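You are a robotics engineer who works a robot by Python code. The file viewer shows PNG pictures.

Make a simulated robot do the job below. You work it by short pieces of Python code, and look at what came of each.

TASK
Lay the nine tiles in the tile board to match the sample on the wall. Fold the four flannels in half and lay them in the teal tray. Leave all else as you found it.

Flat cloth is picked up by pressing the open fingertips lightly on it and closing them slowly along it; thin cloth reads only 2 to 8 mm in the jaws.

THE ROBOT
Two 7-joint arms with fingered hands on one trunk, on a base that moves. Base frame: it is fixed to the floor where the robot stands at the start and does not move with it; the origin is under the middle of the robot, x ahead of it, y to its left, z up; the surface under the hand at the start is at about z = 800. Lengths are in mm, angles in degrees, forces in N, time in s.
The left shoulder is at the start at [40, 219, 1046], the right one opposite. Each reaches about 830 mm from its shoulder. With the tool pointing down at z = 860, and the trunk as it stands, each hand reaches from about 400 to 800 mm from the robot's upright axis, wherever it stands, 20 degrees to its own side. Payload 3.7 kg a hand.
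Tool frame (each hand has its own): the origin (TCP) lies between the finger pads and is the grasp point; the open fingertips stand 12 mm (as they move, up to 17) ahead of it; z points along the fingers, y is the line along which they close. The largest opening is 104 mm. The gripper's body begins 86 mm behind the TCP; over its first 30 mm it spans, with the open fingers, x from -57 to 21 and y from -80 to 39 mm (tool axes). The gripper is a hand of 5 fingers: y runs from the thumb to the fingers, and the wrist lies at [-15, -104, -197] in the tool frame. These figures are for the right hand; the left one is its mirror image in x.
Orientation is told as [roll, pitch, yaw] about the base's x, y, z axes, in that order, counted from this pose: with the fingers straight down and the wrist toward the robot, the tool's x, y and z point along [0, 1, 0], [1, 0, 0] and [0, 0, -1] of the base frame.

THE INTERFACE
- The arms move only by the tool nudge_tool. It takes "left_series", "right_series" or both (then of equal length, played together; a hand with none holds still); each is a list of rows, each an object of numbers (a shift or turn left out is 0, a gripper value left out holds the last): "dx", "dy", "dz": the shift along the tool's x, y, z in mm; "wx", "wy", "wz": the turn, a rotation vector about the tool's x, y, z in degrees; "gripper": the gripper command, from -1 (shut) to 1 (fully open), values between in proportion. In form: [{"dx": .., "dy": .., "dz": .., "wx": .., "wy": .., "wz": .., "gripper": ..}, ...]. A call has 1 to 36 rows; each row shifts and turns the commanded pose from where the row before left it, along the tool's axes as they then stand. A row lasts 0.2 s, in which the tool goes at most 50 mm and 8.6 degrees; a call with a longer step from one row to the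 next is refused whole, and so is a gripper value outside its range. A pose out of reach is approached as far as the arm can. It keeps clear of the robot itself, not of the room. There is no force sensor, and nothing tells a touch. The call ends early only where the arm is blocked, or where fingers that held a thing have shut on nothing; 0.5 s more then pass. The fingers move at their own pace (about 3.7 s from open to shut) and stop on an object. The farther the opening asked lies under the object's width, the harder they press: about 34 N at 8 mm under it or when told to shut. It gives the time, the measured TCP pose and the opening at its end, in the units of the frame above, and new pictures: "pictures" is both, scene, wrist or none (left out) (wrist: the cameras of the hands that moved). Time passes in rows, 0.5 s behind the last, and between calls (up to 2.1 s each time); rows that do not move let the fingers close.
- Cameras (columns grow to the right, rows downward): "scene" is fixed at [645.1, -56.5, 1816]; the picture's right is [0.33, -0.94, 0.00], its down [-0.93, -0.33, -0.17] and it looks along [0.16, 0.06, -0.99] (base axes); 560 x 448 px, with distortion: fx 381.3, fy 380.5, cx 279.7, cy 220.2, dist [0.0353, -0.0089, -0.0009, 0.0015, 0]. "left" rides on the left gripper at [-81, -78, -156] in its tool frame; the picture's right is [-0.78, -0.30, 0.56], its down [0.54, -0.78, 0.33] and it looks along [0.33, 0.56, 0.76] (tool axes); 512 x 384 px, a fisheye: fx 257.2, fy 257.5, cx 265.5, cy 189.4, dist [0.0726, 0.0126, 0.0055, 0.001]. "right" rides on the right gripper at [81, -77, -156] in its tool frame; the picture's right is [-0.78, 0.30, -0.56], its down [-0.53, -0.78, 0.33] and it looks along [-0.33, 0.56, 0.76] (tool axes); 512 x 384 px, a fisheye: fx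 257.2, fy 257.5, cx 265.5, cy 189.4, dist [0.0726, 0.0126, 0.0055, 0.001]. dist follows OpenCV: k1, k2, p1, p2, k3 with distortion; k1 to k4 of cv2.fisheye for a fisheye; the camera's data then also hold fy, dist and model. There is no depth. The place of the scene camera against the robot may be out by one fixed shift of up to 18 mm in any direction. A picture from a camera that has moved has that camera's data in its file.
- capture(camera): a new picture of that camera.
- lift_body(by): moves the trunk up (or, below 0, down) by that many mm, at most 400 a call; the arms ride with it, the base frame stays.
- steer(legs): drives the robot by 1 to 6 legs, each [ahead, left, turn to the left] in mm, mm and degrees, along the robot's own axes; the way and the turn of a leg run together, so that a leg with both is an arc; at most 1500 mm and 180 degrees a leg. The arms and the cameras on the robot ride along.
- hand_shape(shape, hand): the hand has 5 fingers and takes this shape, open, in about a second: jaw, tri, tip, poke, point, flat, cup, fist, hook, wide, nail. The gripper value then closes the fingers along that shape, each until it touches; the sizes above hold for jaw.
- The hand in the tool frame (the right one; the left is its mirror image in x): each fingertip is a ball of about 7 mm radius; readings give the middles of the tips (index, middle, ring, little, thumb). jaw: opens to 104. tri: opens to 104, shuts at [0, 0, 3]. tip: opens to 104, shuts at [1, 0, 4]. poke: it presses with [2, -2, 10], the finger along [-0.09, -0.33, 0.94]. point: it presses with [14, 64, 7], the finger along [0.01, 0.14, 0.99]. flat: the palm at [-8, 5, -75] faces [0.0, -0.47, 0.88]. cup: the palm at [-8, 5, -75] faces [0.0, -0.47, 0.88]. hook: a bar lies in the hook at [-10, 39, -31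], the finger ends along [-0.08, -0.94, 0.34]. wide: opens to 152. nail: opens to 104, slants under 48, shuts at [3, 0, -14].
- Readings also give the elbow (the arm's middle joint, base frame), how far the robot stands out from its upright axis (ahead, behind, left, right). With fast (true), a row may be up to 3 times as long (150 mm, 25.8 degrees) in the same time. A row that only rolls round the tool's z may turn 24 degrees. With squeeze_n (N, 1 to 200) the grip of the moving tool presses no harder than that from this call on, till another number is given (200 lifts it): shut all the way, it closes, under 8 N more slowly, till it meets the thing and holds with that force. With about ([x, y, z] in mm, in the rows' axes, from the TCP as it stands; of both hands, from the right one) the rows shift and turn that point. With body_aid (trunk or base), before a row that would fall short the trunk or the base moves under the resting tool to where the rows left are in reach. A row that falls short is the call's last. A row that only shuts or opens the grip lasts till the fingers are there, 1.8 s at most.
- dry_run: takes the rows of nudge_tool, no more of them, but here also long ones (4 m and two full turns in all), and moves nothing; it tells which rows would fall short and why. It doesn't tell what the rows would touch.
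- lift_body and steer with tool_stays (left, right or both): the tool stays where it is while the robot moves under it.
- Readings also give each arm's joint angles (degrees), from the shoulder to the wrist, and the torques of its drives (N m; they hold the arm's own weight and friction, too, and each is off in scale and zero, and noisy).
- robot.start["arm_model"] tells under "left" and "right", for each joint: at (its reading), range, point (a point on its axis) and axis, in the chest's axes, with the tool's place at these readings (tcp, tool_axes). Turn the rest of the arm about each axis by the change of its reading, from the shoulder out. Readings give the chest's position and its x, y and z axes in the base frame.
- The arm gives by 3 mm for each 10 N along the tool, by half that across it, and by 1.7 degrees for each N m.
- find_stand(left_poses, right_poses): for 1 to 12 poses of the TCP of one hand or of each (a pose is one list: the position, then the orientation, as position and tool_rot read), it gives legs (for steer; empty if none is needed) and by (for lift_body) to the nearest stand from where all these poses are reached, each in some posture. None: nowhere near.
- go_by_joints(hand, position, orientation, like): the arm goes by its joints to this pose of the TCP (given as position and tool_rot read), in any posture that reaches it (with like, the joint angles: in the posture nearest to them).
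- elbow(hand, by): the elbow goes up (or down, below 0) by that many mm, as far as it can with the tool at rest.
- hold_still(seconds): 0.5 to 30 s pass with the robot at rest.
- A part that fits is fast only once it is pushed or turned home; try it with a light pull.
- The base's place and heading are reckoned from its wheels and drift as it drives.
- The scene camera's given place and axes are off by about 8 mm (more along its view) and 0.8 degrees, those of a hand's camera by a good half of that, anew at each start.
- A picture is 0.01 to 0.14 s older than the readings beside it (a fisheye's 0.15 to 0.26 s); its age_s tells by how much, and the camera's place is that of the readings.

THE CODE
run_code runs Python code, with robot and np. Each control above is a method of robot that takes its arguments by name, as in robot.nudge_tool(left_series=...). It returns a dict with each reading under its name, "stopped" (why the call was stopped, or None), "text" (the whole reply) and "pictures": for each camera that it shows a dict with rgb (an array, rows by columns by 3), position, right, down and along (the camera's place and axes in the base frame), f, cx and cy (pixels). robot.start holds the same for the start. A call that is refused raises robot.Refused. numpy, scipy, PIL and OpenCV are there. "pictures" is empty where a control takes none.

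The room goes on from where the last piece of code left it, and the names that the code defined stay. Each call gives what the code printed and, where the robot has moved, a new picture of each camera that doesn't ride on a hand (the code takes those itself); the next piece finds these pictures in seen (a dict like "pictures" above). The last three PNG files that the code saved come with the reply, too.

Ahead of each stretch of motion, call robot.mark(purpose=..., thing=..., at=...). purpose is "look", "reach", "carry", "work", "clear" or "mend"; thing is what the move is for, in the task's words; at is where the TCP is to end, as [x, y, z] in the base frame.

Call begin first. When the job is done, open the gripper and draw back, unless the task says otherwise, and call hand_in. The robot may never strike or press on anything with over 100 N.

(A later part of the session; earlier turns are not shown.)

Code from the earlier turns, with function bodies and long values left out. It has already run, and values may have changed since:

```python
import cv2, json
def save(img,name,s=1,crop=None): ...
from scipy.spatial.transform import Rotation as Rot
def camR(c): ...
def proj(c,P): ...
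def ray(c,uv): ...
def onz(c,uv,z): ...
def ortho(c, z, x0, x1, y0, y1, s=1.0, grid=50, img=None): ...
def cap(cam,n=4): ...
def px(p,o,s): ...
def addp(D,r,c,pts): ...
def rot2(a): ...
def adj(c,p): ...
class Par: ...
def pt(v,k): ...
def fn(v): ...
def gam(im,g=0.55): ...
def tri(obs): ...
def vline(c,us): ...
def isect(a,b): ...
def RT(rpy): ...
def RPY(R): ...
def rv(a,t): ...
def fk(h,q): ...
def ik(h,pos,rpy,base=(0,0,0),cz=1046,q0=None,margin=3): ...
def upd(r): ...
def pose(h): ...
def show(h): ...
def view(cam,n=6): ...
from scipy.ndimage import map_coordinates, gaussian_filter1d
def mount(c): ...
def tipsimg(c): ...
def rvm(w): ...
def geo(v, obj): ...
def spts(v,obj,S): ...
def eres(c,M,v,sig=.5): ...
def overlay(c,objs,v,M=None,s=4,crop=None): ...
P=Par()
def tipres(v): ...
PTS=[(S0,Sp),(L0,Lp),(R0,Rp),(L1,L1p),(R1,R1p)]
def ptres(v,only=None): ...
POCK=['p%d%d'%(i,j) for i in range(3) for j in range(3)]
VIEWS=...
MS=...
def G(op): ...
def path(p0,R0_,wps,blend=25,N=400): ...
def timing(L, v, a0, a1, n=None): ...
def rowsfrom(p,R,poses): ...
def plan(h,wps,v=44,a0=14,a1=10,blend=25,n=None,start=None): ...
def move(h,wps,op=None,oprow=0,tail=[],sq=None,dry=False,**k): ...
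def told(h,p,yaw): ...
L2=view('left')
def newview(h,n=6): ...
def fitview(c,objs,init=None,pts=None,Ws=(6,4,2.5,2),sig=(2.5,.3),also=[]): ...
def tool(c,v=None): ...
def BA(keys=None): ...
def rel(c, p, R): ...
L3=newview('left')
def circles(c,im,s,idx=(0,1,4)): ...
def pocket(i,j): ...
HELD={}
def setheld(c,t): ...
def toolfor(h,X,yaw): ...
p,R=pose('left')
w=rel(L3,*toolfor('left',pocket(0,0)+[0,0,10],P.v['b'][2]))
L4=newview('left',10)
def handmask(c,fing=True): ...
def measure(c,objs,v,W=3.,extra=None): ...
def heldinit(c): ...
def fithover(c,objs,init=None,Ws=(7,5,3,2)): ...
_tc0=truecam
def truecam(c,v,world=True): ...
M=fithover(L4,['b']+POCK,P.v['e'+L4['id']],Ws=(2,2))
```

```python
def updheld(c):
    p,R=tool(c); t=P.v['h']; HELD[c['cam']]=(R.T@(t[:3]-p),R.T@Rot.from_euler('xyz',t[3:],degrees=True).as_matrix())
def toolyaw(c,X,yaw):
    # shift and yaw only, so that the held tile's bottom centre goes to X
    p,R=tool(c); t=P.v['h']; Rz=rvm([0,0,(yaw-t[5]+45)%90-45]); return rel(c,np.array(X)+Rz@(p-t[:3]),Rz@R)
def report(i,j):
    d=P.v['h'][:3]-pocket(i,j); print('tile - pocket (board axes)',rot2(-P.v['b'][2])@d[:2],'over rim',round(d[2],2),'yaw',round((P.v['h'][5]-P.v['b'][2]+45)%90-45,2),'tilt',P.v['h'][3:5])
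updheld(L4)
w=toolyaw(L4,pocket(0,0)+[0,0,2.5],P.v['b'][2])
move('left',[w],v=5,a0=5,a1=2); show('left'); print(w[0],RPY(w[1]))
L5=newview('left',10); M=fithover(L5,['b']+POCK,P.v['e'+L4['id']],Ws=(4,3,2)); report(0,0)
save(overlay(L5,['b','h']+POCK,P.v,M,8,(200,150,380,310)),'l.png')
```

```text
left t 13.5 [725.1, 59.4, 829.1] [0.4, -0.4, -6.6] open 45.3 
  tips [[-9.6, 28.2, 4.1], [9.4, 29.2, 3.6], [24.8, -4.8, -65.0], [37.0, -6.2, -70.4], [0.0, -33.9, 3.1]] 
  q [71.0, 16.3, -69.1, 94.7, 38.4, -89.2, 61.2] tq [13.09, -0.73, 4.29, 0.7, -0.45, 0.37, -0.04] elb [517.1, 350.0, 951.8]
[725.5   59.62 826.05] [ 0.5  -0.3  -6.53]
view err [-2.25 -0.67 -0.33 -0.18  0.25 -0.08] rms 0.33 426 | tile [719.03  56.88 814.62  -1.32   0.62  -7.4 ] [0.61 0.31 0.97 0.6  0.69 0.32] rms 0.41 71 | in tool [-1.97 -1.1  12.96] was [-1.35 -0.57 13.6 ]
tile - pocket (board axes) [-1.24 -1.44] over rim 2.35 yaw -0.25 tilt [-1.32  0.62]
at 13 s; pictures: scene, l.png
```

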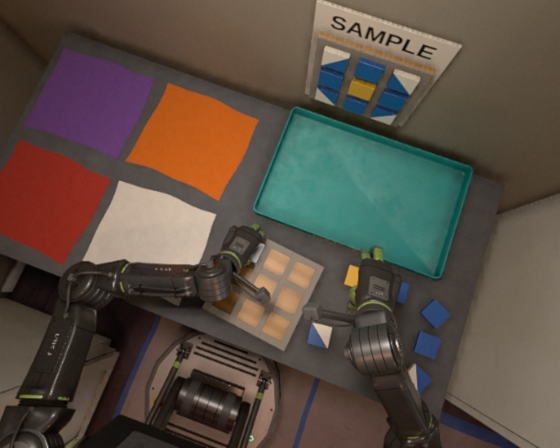

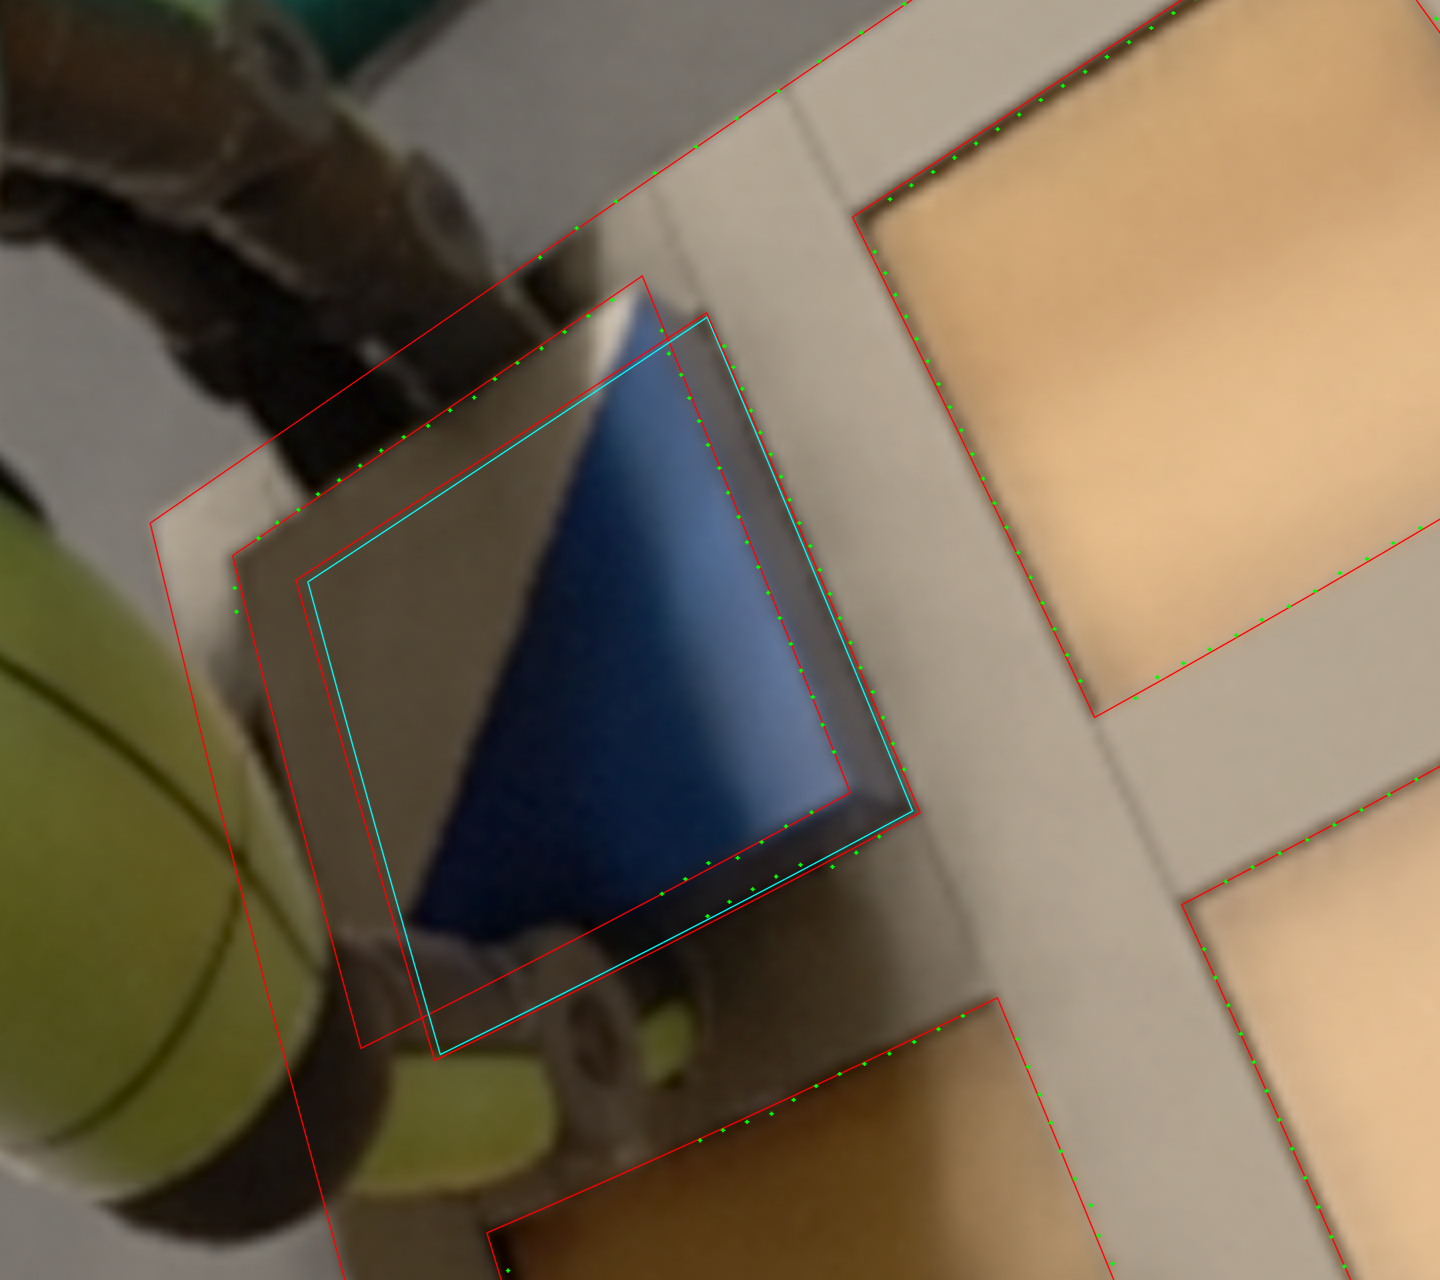

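```python
def step(h,ds,tail=[],sq=None):
    p,R=pose(h); rows=[dict(zip(['dx','dy','dz'],[round(float(x),3) for x in R.T@np.array(d,float)])) for d in ds]+tail
    kw={h+'_series':rows}
    if sq: kw['squeeze_n']=sq
    return upd(robot.nudge_tool(**kw))
d=rot2(P.v['b'][2])@[.9,1.0]
step('left',[[d[0],d[1],-.3],[0,0,-1.5],[0,0,-1.7],[0,0,-1.4]]); show('left')
L6=newview('left',10); M=fithover(L6,['b']+POCK,P.v['e'+L5['id']],Ws=(4,3,2)); report(0,0)
p,R=tool(L6); print('by rigid grip',p+R@HELD['left'][0]-pocket(0,0))
save(overlay(L6,['b','h']+POCK,P.v,M,8,(200,150,380,310)),'l.png'); save(gam(L6['rgb'],.5),'r.png',8,(200,150,380,310))
```

```text
left t 14.6 [726.6, 59.3, 828.6] [0.1, -0.5, -6.7] open 45.3 
  tips [[-9.6, 28.2, 4.1], [8.9, 27.4, 3.9], [24.8, -4.8, -65.0], [37.0, -6.2, -70.4], [0.0, -33.9, 3.1]] 
  q [70.8, 16.3, -68.9, 94.3, 38.4, -88.6, 60.9] tq [9.6, -0.34, 2.24, -0.83, 0.06, -0.23, -0.25] elb [517.0, 349.8, 951.0]
view err [-2.14 -0.57 -0.4  -0.17  0.08 -0.03] rms 0.33 407 | tile [718.69  56.17 816.15  -2.1    1.29  -7.5 ] [0.91 0.38 1.44 0.6  0.96 0.36] rms 0.43 72 | in tool [-2.83 -3.   10.85] was [-1.35 -0.57 13.6 ]
tile - pocket (board axes) [-1.49 -2.18] over rim 3.88 yaw -0.35 tilt [-2.1   1.29]
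by rigid grip [ 0.85 -0.79  1.15]
at 15 s; pictures: scene, l.png, r.png
```

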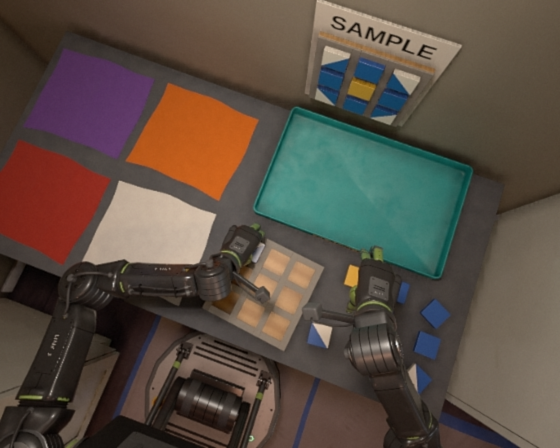

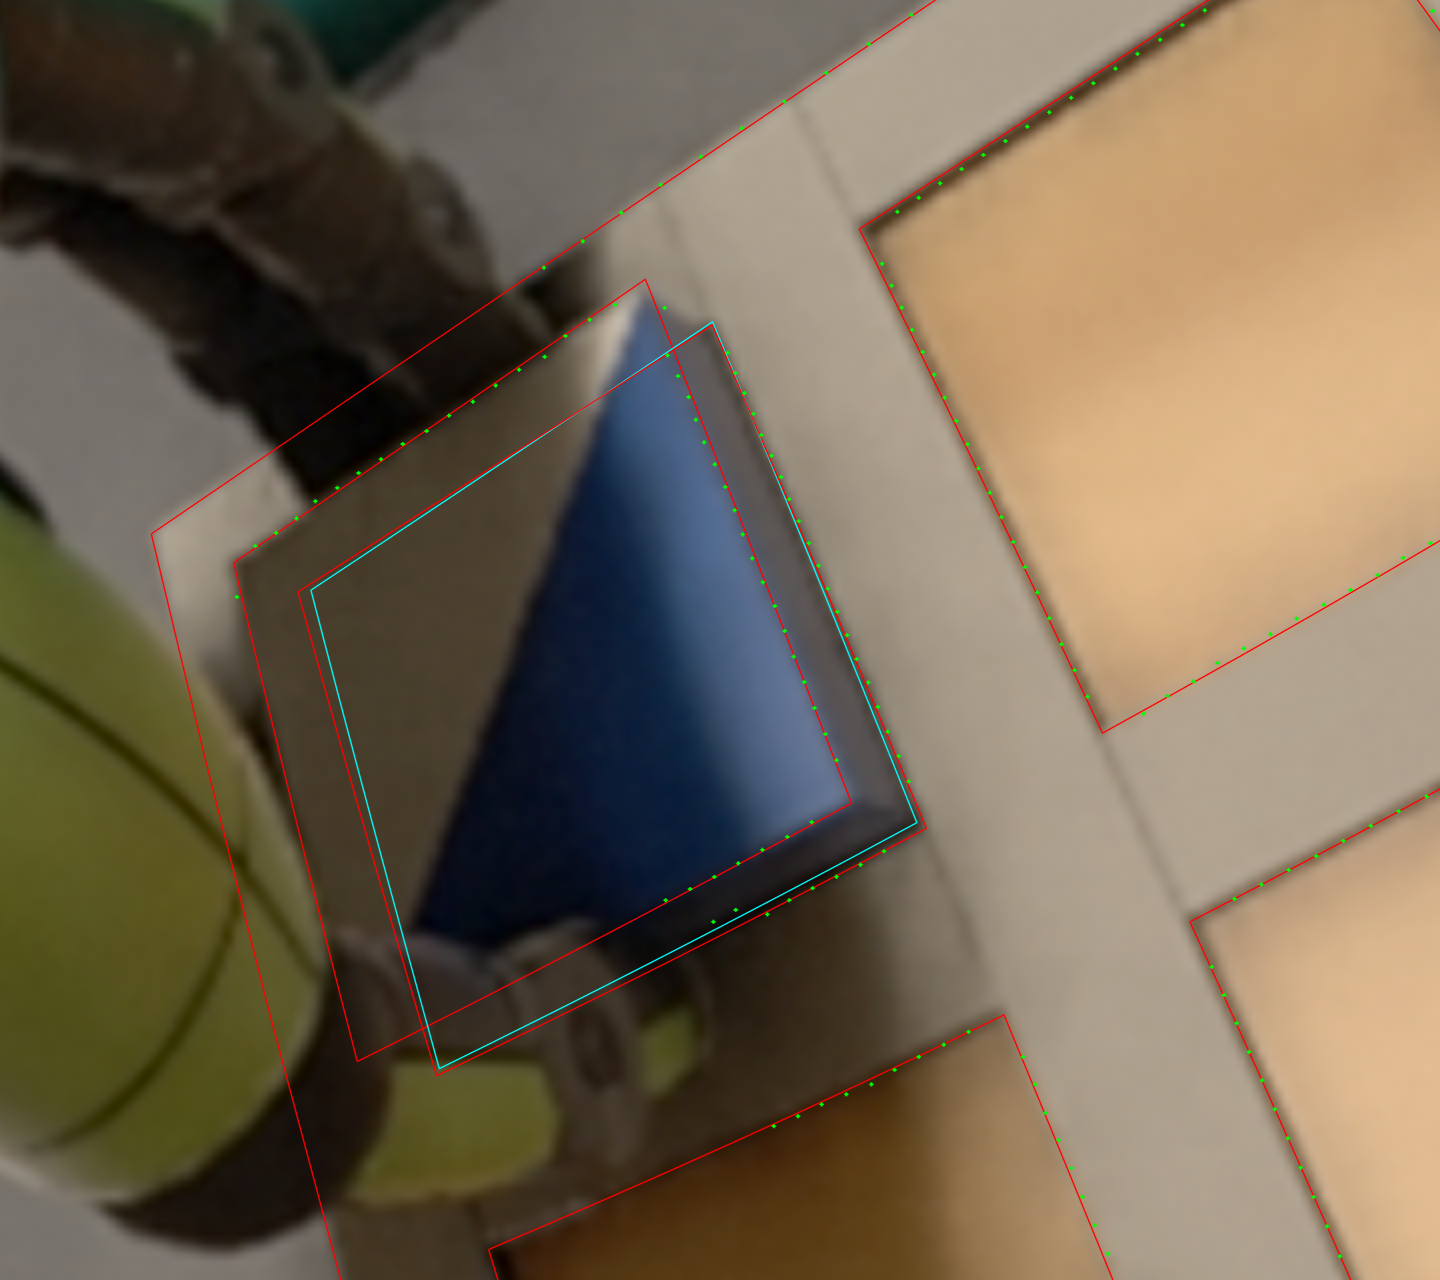

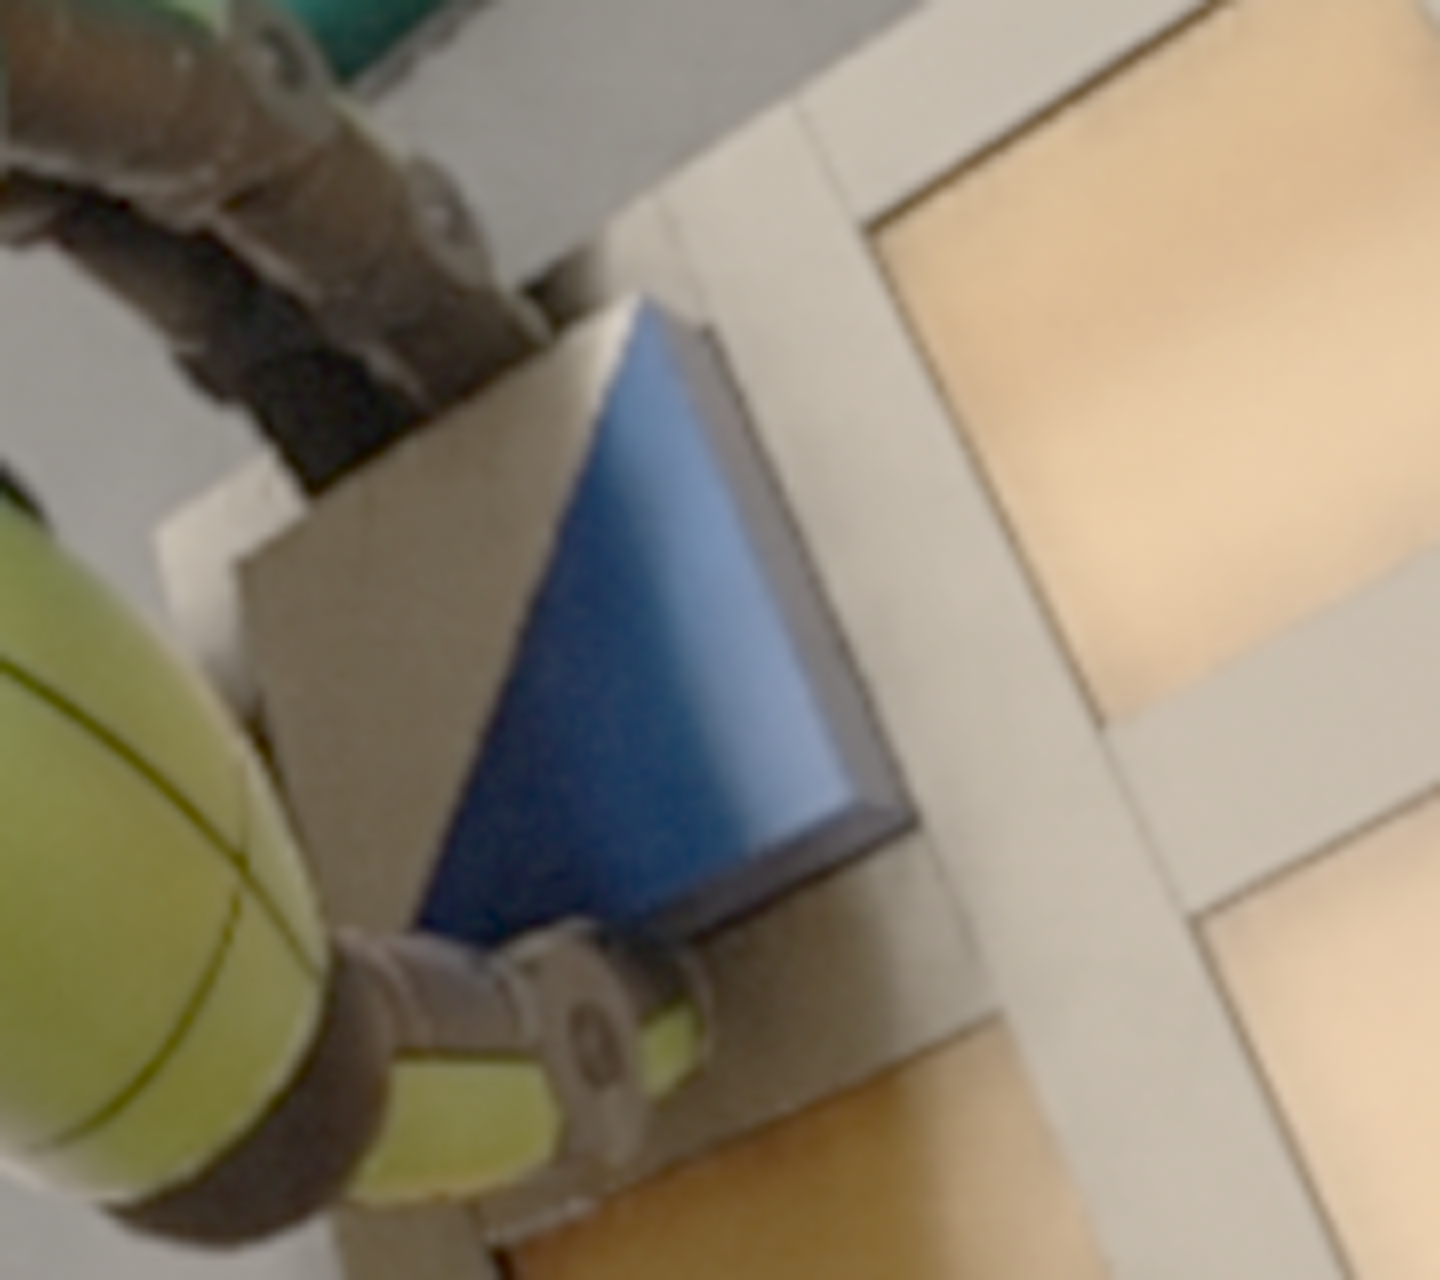

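```python
robot.mark(purpose='clear',thing='half-white tile in the far left pocket',at=[726,60,850])
p,R=pose('left')
rows=[{'dz':-4.5},{'gripper':G(60)},{},{'dz':-4},{'dz':-9},{'dz':-9}]
upd(robot.nudge_tool(left_series=rows)); show('left')
a=[robot.capture(camera='left') for _ in range(6)]
print([x['pictures']['left']['age_s'] for x in a],[x.get('time_s') for x in a],[np.abs(x['pictures']['left']['rgb'].astype(float)-a[-1]['pictures']['left']['rgb']).mean().round(2) for x in a])
print([x['pictures']['left']['position'] for x in a])
L7=newview('left',10)
P.add('qA',np.r_[pocket(0,0)[:2],P.v['b'][2]],[3,3,3])
M=fitview(L7,['b']+POCK[1:],P.v['e'+L5['id']])
for W in (4,3,2):
    Mq=measure(L7,['qA'],P.v,W);P.solve(lambda v:eres(L7,Mq,v),['qA'],loss='soft_l1',fs=1)
print(P.v['qA'],pocket(0,0),np.std(eres(L7,Mq,P.v,1)))
save(overlay(L7,['b','qA']+POCK,P.v,M+Mq,8,(200,150,380,310)),'l.png'); save(gam(L7['rgb'],.5),'r.png',8,(200,150,380,310))
```

```text
left t 16.9 [726.4, 60.3, 848.0] [0.5, -0.2, -6.6] open 59.6 
  tips [[-9.4, 36.9, 3.5], [8.1, 36.8, 3.1], [25.2, -7.6, -54.8], [36.0, -8.7, -61.0], [0.0, -39.1, 2.5]] 
  q [72.7, 15.9, -67.6, 94.5, 40.1, -91.2, 60.2] tq [15.26, -0.93, 5.32, 1.55, -0.54, 0.16, -0.04] elb [520.0, 347.9, 961.0]
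[0.232, 0.232, 0.232, 0.232, 0.232, 0.232] [None, None, None, None, None, None] [np.float64(10.52), np.float64(9.3), np.float64(4.31), np.float64(5.4), np.float64(6.94), np.float64(0.0)]
[array([ 638.6,  -11.9, 1002.8]), array([ 638.6,  -11.9, 1002.8]), array([ 638.6,  -11.9, 1002.8]), array([ 638.6,  -11.9, 1002.8]), array([ 638.6,  -11.9, 1002.8]), array([ 638.6,  -11.9, 1002.8])]
fit L15 [-1.17 -0.27 -1.4  -0.24  0.12  0.01] [0.12 0.08 0.15 0.07 0.11 0.04] rms 0.37 n 391
[721.6   57.84  -7.11] [720.44  58.15 812.27] 0.3271770695987424
at 17 s; pictures: scene, l.png, r.png
```

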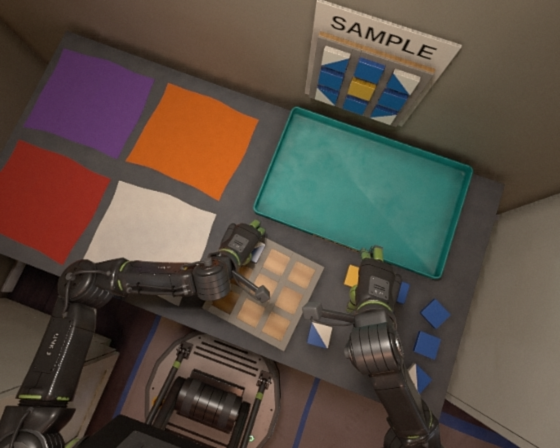

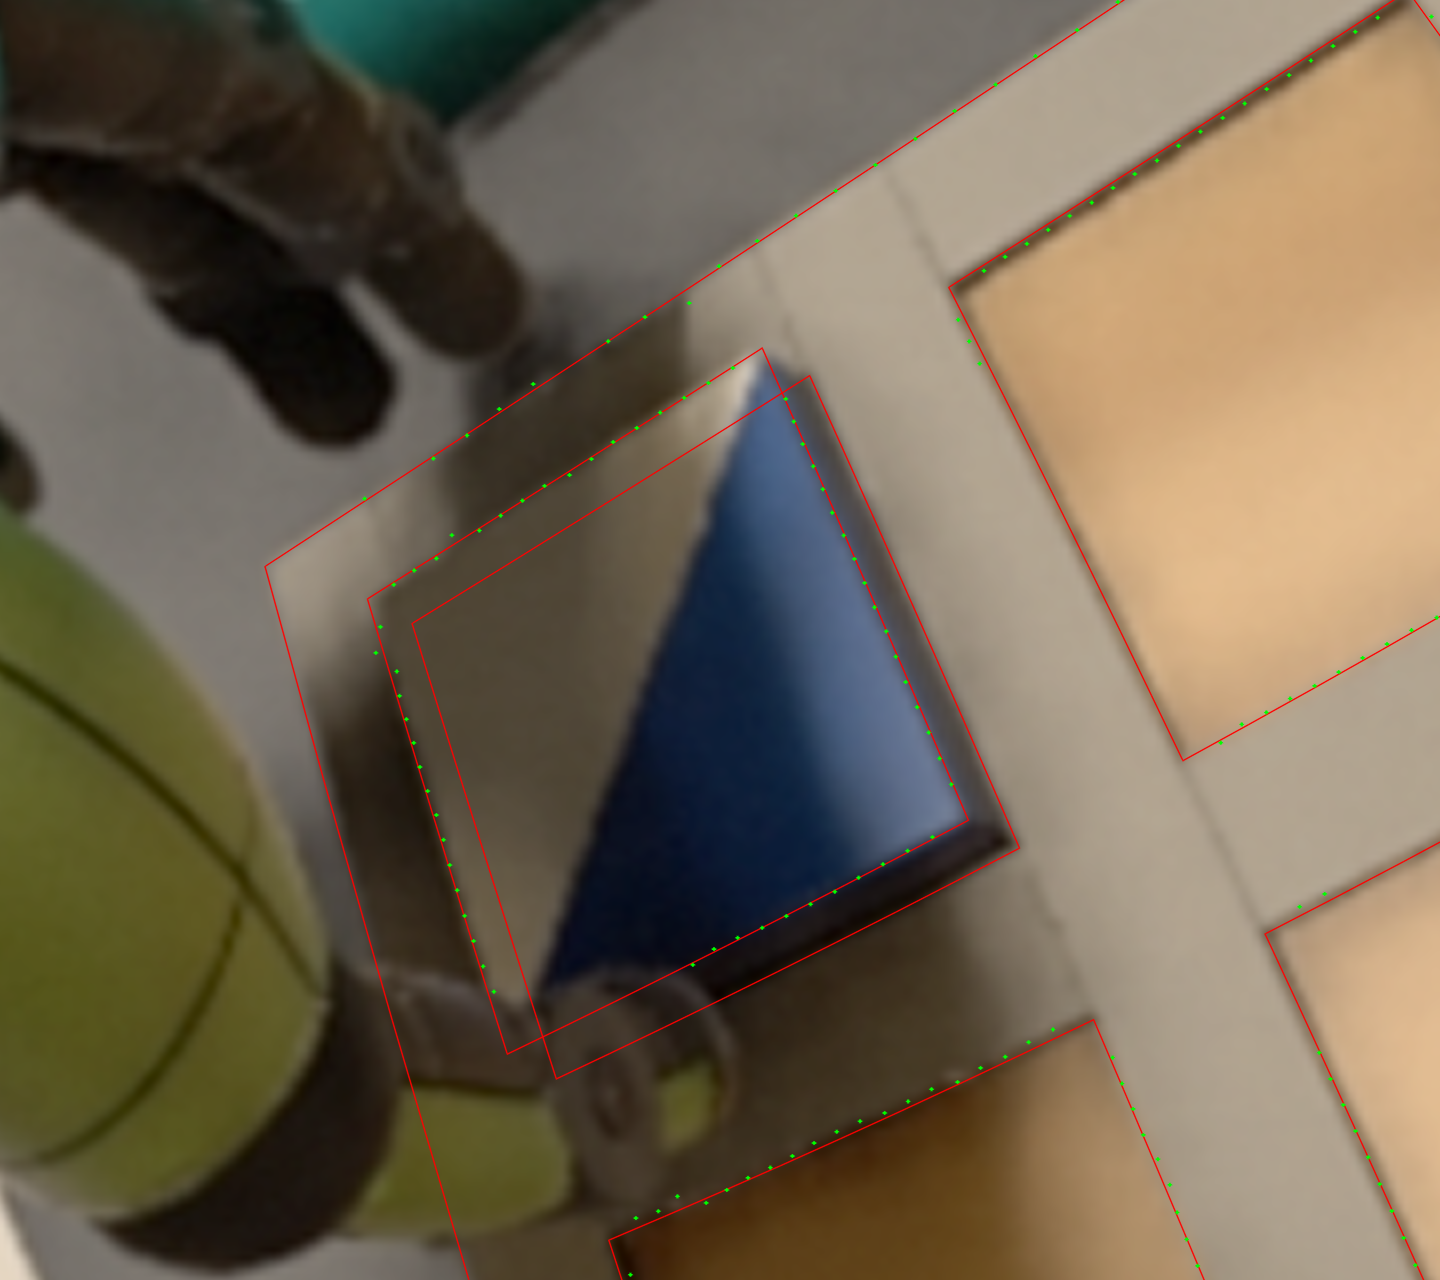

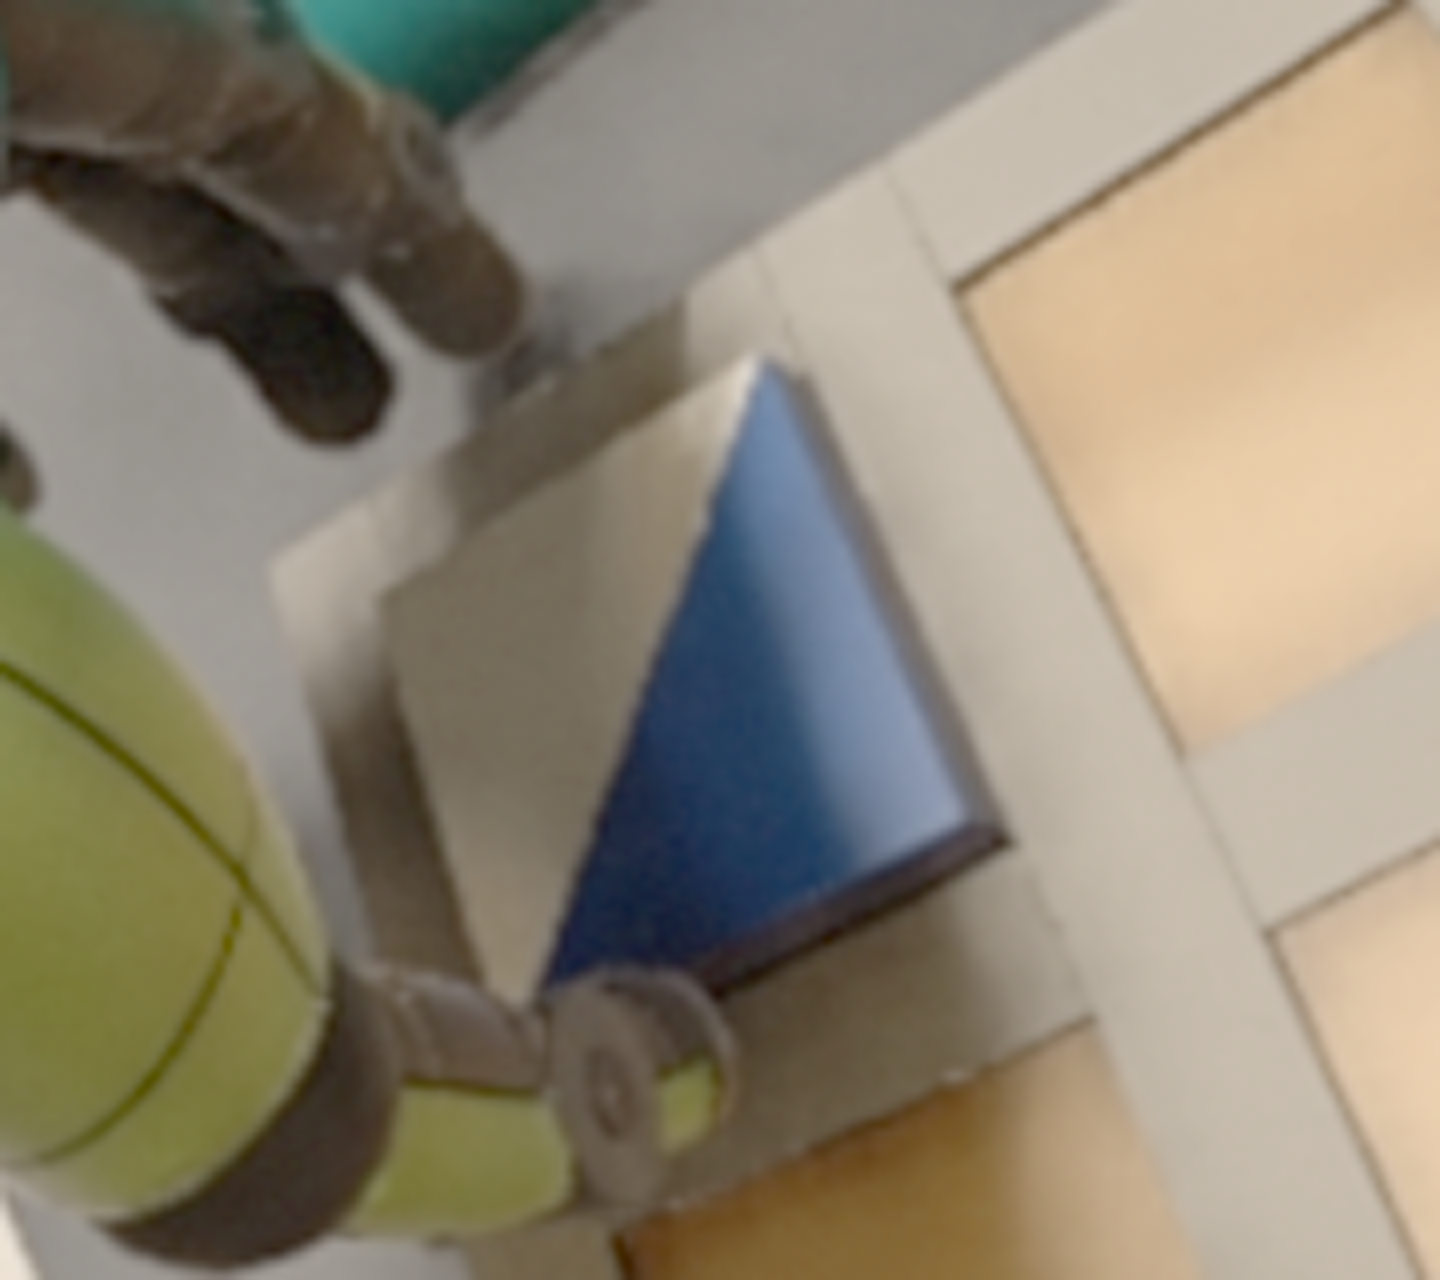

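```python
L8=newview('left',10); print(L8['age_s'],L8['position'])
M=fitview(L8,['b']+POCK[1:],P.v['e'+L7['id']])
def fitseat(c,i,j,show_=True):
    P.add('h',np.r_[pocket(i,j)-[0,0,2.8],0,0,P.v['b'][2]],[3,3,3,4,4,4])
    for W in (4,3,2):
        Mh=[(o,S[S[:,2]==0],U[S[:,2]==0],N[S[:,2]==0],Wt[S[:,2]==0]) for o,S,U,N,Wt in measure(c,['h'],P.v,W)];P.solve(lambda v:eres(c,Mh,v),['h'],loss='soft_l1',fs=1)
    report(i,j); print(P.sd['h'])
fitseat(L8,0,0)
save(gam(L8['rgb'],.5),'r.png',8,(200,150,380,310))
```

```text
0.232 [ 638.6  -11.9 1002.8]
fit L16 [-1.2  -0.25 -1.41 -0.24  0.12  0.02] [0.12 0.08 0.15 0.07 0.11 0.04] rms 0.37 n 391
tile - pocket (board axes) [ 1.31 -0.18] over rim -2.83 yaw -0.22 tilt [-0.7   0.04]
[0.55 0.43 0.9  0.62 0.63 0.28]
at 17 s; pictures: r.png
```

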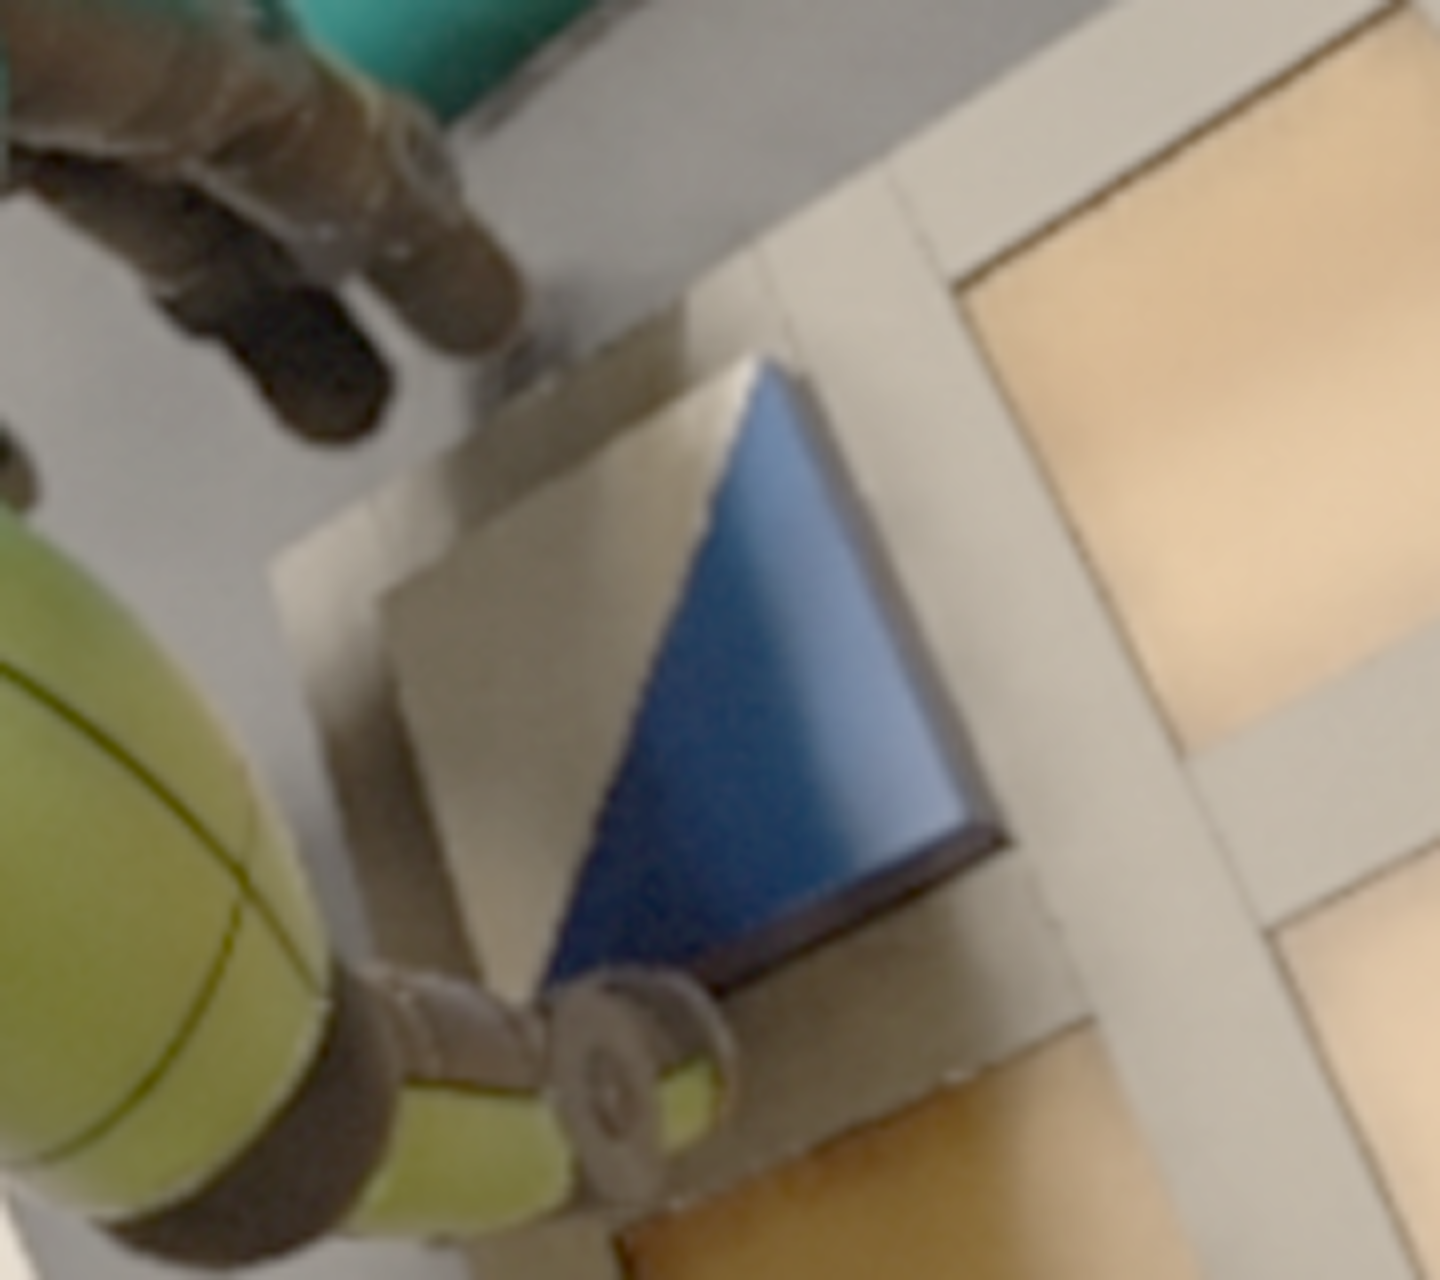

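```python
P.v['pd']=np.array([2.9]); P.v.pop('h');P.pr.pop('h')
def move2(L,Rr,opl=None,opr=None,oprow=0,tail=[],sq=None,dry=False,**k):
    n=max(len(plan('left',L,**k)),len(plan('right',Rr,**k)))
    a=plan('left',L,n=n,**k);b=plan('right',Rr,n=n,**k)
    if opl is not None: a[min(oprow,n-1)]['gripper']=G(opl)
    if opr is not None: b[min(oprow,n-1)]['gripper']=G(opr)
    kw=dict(left_series=a+tail,right_series=b+tail)
    if dry: print(n,robot.dry_run(**kw)['text']); return
    if sq: kw['squeeze_n']=sq
    return upd(robot.nudge_tool(**kw))
cc=truecam(L2,P.v,False)
for u in [(405,195),(235,95)]:
    d=L2['tR'].T@ray(cc,px(np.array(u)+[1600,1100],(0,0),8))[0]; o=L2['tR'].T@(cc['position']-L2['tp']); print('finger joint in tool',o+d*(-16-o[0])/d[0])
tB=P.v['tB']; w=told('right',[tB[0],tB[1],845],tB[2]); p,R=pose('left')
Lw=[(p+[0,10,40],R),([660,400,915],[0,0,0])]; Rw=[(w[0]+[8,0,45],w[1]),w]
move2(Lw,Rw,dry=True,blend=40,a1=5)
robot.mark(purpose='reach',thing='half-white tile beside the board',at=[577,-175,815])
move2(Lw,Rw,opr=70,blend=40,a1=5); show('right'); print(w[0],RPY(w[1]))
R2=newview('right',8)
save(overlay(R2,['b','tB','tY','tF','tC']+POCK,P.v,None,3),'r.png')
```

```text
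finger joint in tool [-16.    52.72  -7.26]
finger joint in tool [-16.    50.09 -33.78]
13 every row is in reach
left fingertips at the last pose, as now bent (base frame): [[697.0, 391.0, 909.0], [697.0, 408.0, 910.0], [653.0, 425.0, 968.0], [652.0, 436.0, 975.0], [621.0, 400.0, 910.0]]
right fingertips at the last pose, as now bent (base frame): [[632.0, -160.0, 841.0], [635.0, -177.0, 840.0], [571.0, -199.0, 899.0], [571.0, -210.0, 906.0], [515.0, -179.0, 842.0]]
right t 20.6 [575.6, -174.0, 843.5] [-0.2, 0.3, 5.4] open 70.8 
  tips [[8.7, 42.6, 3.8], [-9.1, 42.3, 4.3], [-24.9, -7.4, -54.8], [-36.9, -7.8, -62.0], [-0.4, -43.0, 3.1]] 
  q [52.2, 68.3, -48.7, 138.5, -126.0, 83.8, -122.7] tq [9.58, 5.46, 4.0, 1.23, -0.47, -0.26, 0.12] elb [334.1, -448.1, 976.1]
[ 575.86 -174.68  842.92] [0.01 0.3  5.33]
at 21 s; pictures: scene, r.png
```

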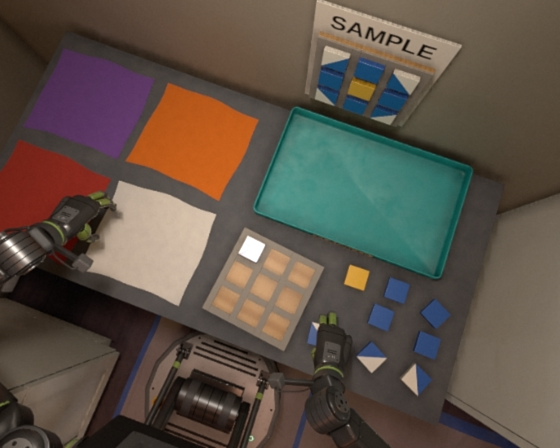

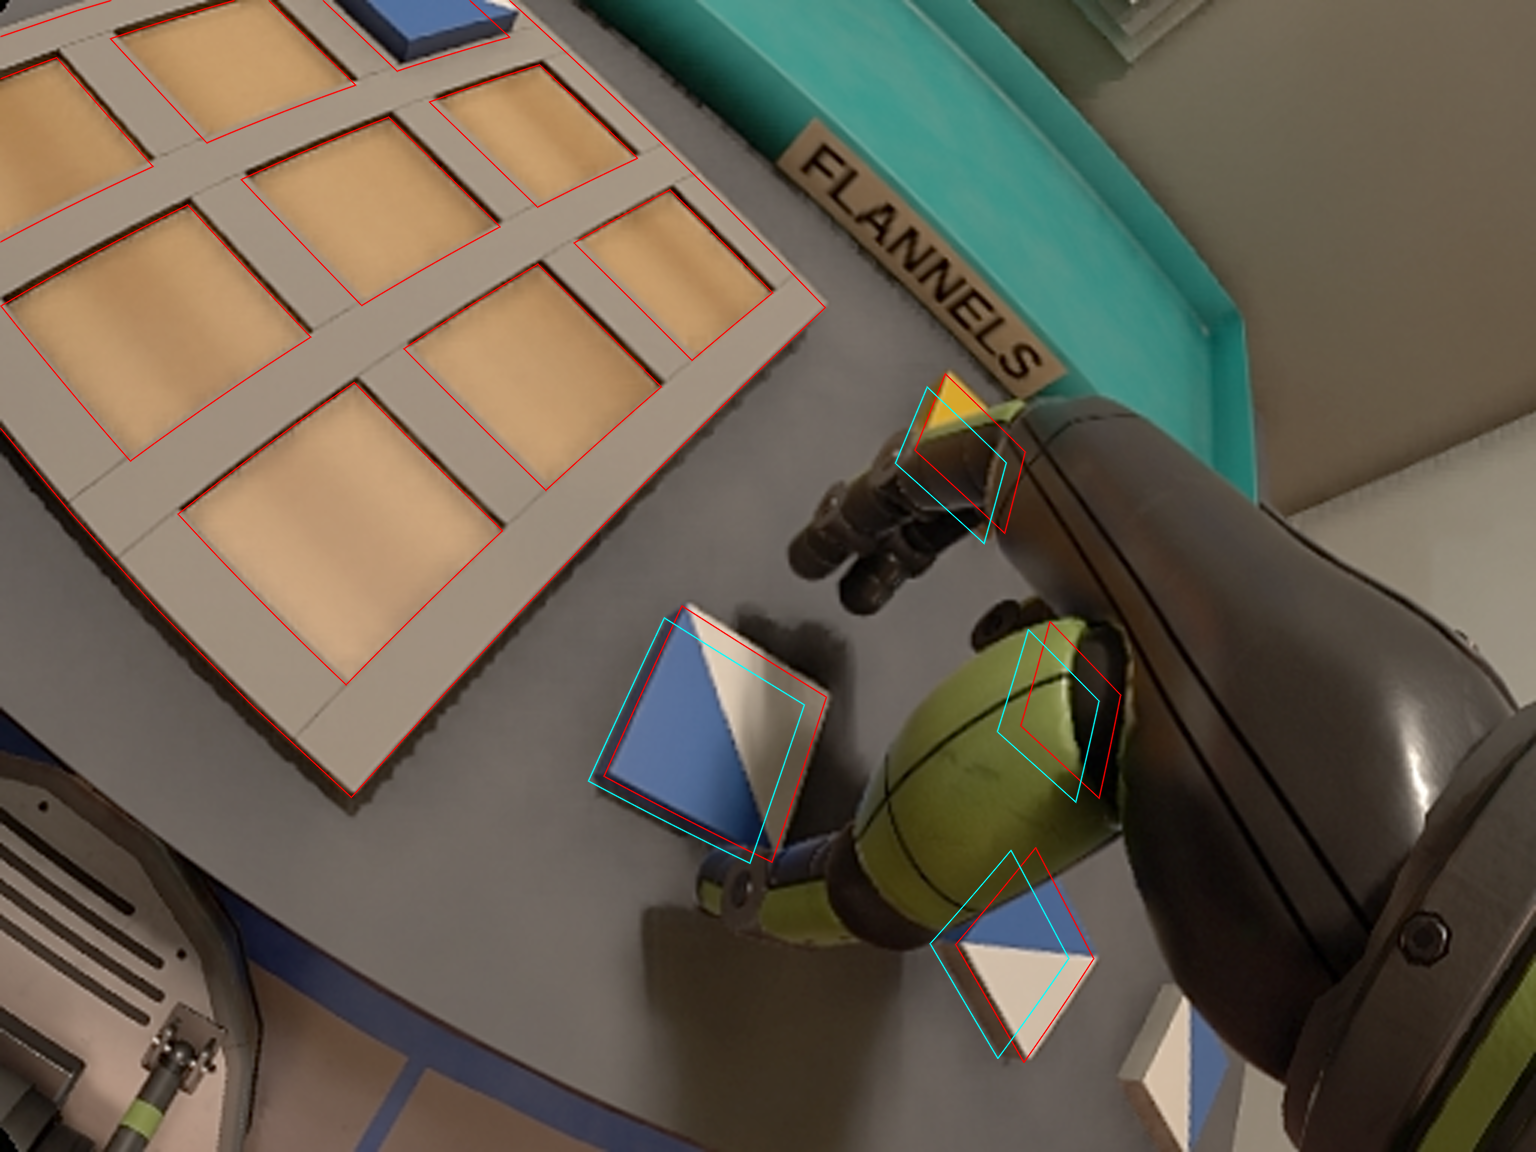

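```python
S2=view('scene',8);S2['f32']=S2['rgb'].astype(np.float32)
objs=['b','tB','tY','tC']+POCK[1:]
M=fitview(R2,objs,Ws=(4,3,2))
VIEWS.append((R2,objs));MS.append(M)
VIEWS.append((S2,['t'+k for k in 'YCDEFGH']));MS.append(measure(S2,VIEWS[-1][1],P.v,2))
P.pr['pd']=(np.array([3.]),np.array([.3]))
BA()
for k in ['mright','aright','fright','zt','b','bd','td','pd','e'+R2['id']]+['t'+k for k in 'BYCDEFGH']: print(k,P.v[k],P.sd[k])
p,R=tool(R2);print(p,RPY(R),'tile bottom centre in tool',R.T@(np.r_[P.v['tB'][:2],P.v['zt']]-p))
save(circles(R2,overlay(R2,objs,P.v,M,8),8),'r.png',1,(1500,1200,2600,2550))
```

```text
fit R17 [-0.67  0.18 -2.02 -0.09 -0.05 -0.02] [0.06 0.06 0.08 0.03 0.04 0.02] rms 0.19 n 656
[0.22, 0.27, 0.24, 0.31, 0.31, 0.06, 0.18, 0.35, 0.06, 0.18, 0.17] [-0.06  0.19  0.14 -0.   -0.17 -0.48 -0.59  0.13 -0.71  0.23  1.82 -0.23]
mright [-0.53  1.23  9.97  0.09 -0.01  0.06] [1.08 1.16 1.46 0.3  0.27 0.29]
aright [ 1.17 -0.65  2.11  0.01 -0.31 -0.24] [1.66 1.46 1.96 0.25 0.3  0.29]
fright [-0.16] [0.18]
zt [797.47] [2.49]
b [640.67  -3.92  -7.15] [1.76 1.47 0.21]
bd [ 71.37  54.18 231.33  15.23] [0.3  0.23 0.98 0.39]
td [52.46 12.09] [0.24 0.28]
pd [2.85] [0.2]
eR17 [-0.48  0.16 -1.72 -0.09 -0.02 -0.02] [0.87 0.73 0.88 0.12 0.13 0.12]
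tB [ 577.14 -175.25    5.01] [1.7  1.56 0.33]
tY [ 743.97 -219.5     0.86] [1.79 1.56 0.55]
tC [ 570.9  -312.03  -28.27] [1.83 1.81 0.49]
tD [ 558.6  -428.91  -25.6 ] [2.03 2.14 1.16]
tE [ 747.32 -324.92   -0.68] [1.9  1.82 0.85]
tF [ 670.09 -306.35   -2.99] [1.81 1.75 0.7 ]
tG [ 724.62 -431.98  -28.63] [2.04 2.14 0.82]
tH [ 644.72 -432.94   -1.8 ] [2.01 2.12 0.69]
[ 576.29 -174.48  843.9 ] [-0.3  -0.03  5.14] tile bottom centre in tool [-0.59  0.76 46.43]
at 21 s; pictures: r.png
```

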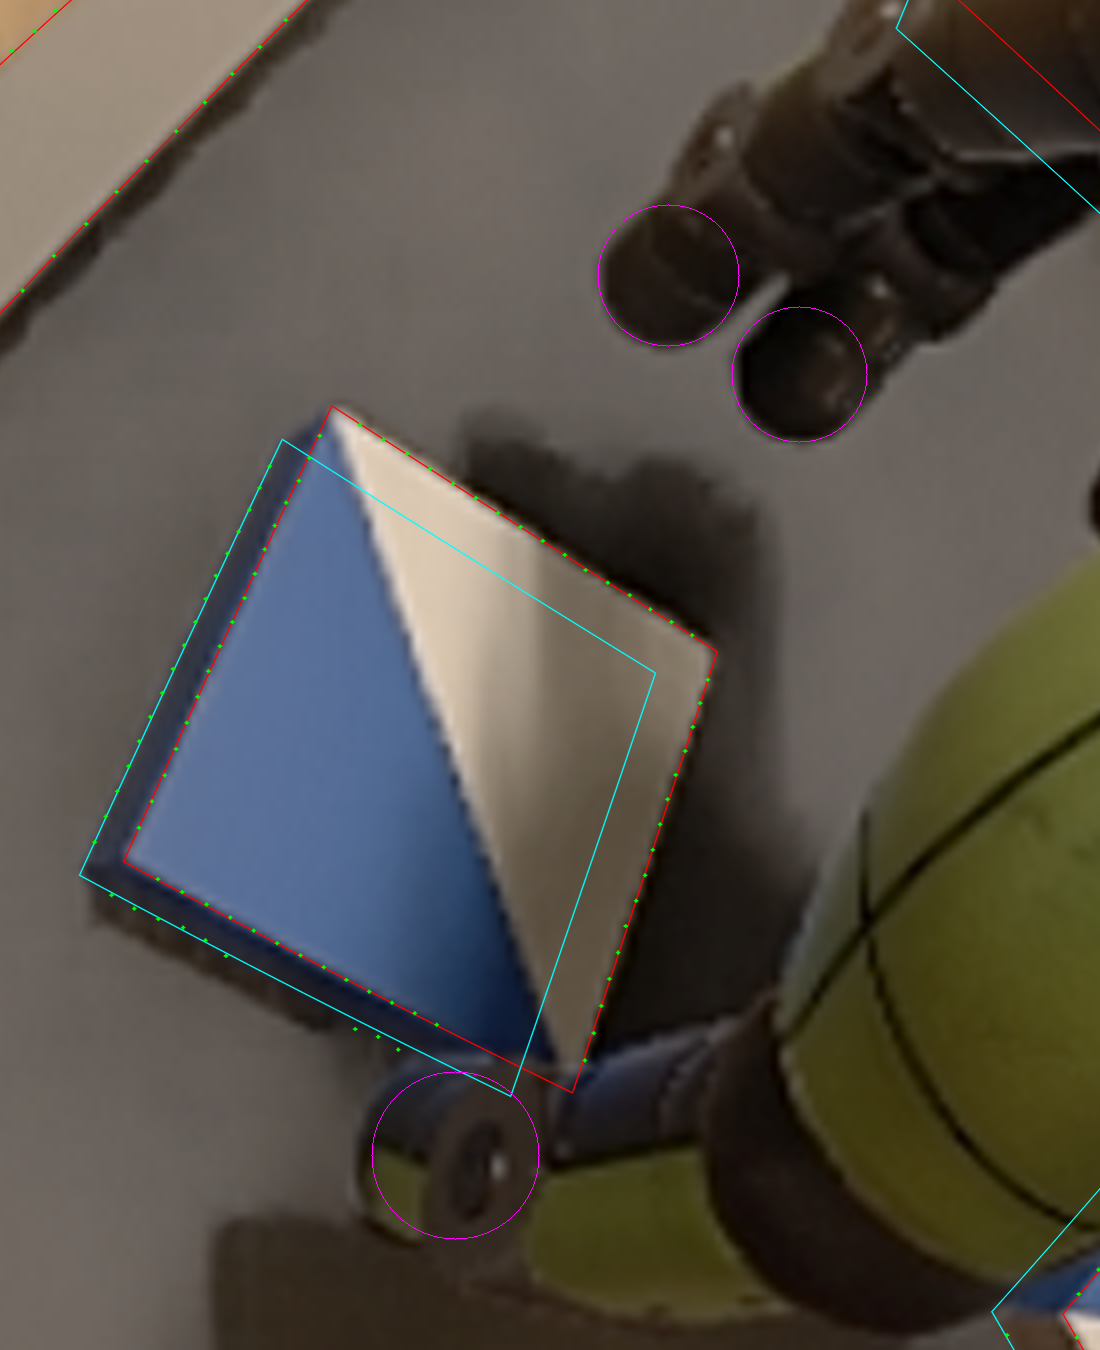

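```python
def grab(c,t,zo=15.0,op=63,sq=8):
    T=P.v[t]; w=rel(c,[T[0],T[1],P.v['zt'][0]+zo],RT([0,0,T[2]]))
    move('right',[w],op=op,oprow=0,v=14,a0=9,a1=3.5,tail=[{'gripper':-1}],sq=sq); show('right'); print('aim',w[0],RPY(w[1]))
def aftergrab(c0,t,objs):
    c=newview('right',8); k='e'+c['id']; P.add(k,P.v['e'+c0['id']],[1]*3+[.25]*3)
    if objs:
        for W in (3,2):
            M=measure(c,objs,P.v,W); P.solve(lambda v:eres(c,M,v,.5),[k],loss='soft_l1',fs=1)
    P.add('h',np.r_[P.v[t][:2],P.v['zt'],0,0,P.v[t][2]],[3,3,.3 if objs else 1.5,.3,.3,3])
    for W in (5,3,2):
        Mh=measure(c,['h'],P.v,W); P.solve(lambda v:eres(c,Mh,v,.4),['h'],loss='soft_l1',fs=1)
    updheld(c); print('err',P.v[k],'tile',P.v['h'],'in tool',HELD['right'][0],'rms',np.std(eres(c,Mh,P.v,1)).round(2))
    save(circles(c,overlay(c,['h'],P.v,Mh,6),6),'r.png',1,(1100,900,2000,1950)); return c
grab(R2,'tB'); R3=aftergrab(R2,'tB',['b','tC']+POCK[1:])
```

```text
right t 23.2 [576.0, -174.2, 812.7] [0.2, 0.4, 5.1] open 46.0 
  tips [[8.1, 30.0, 4.4], [-9.6, 29.5, 4.2], [-24.9, -6.6, -59.7], [-36.1, -7.3, -65.9], [-0.2, -33.1, 3.3]] 
  q [47.5, 68.7, -51.2, 137.8, -131.7, 79.5, -121.6] tq [9.21, 5.65, 3.93, 1.61, -0.48, -0.2, 0.05] elb [326.1, -448.9, 966.8]
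aim [ 576.27 -174.72  812.07] [0.1  0.33 5.27]
err [-0.8   0.17 -1.88 -0.15 -0.02  0.01] tile [ 576.49 -175.24  797.42    0.11    0.29    5.06] in tool [-0.58  0.1  15.52] rms 0.27
at 23 s; pictures: scene, r.png
```

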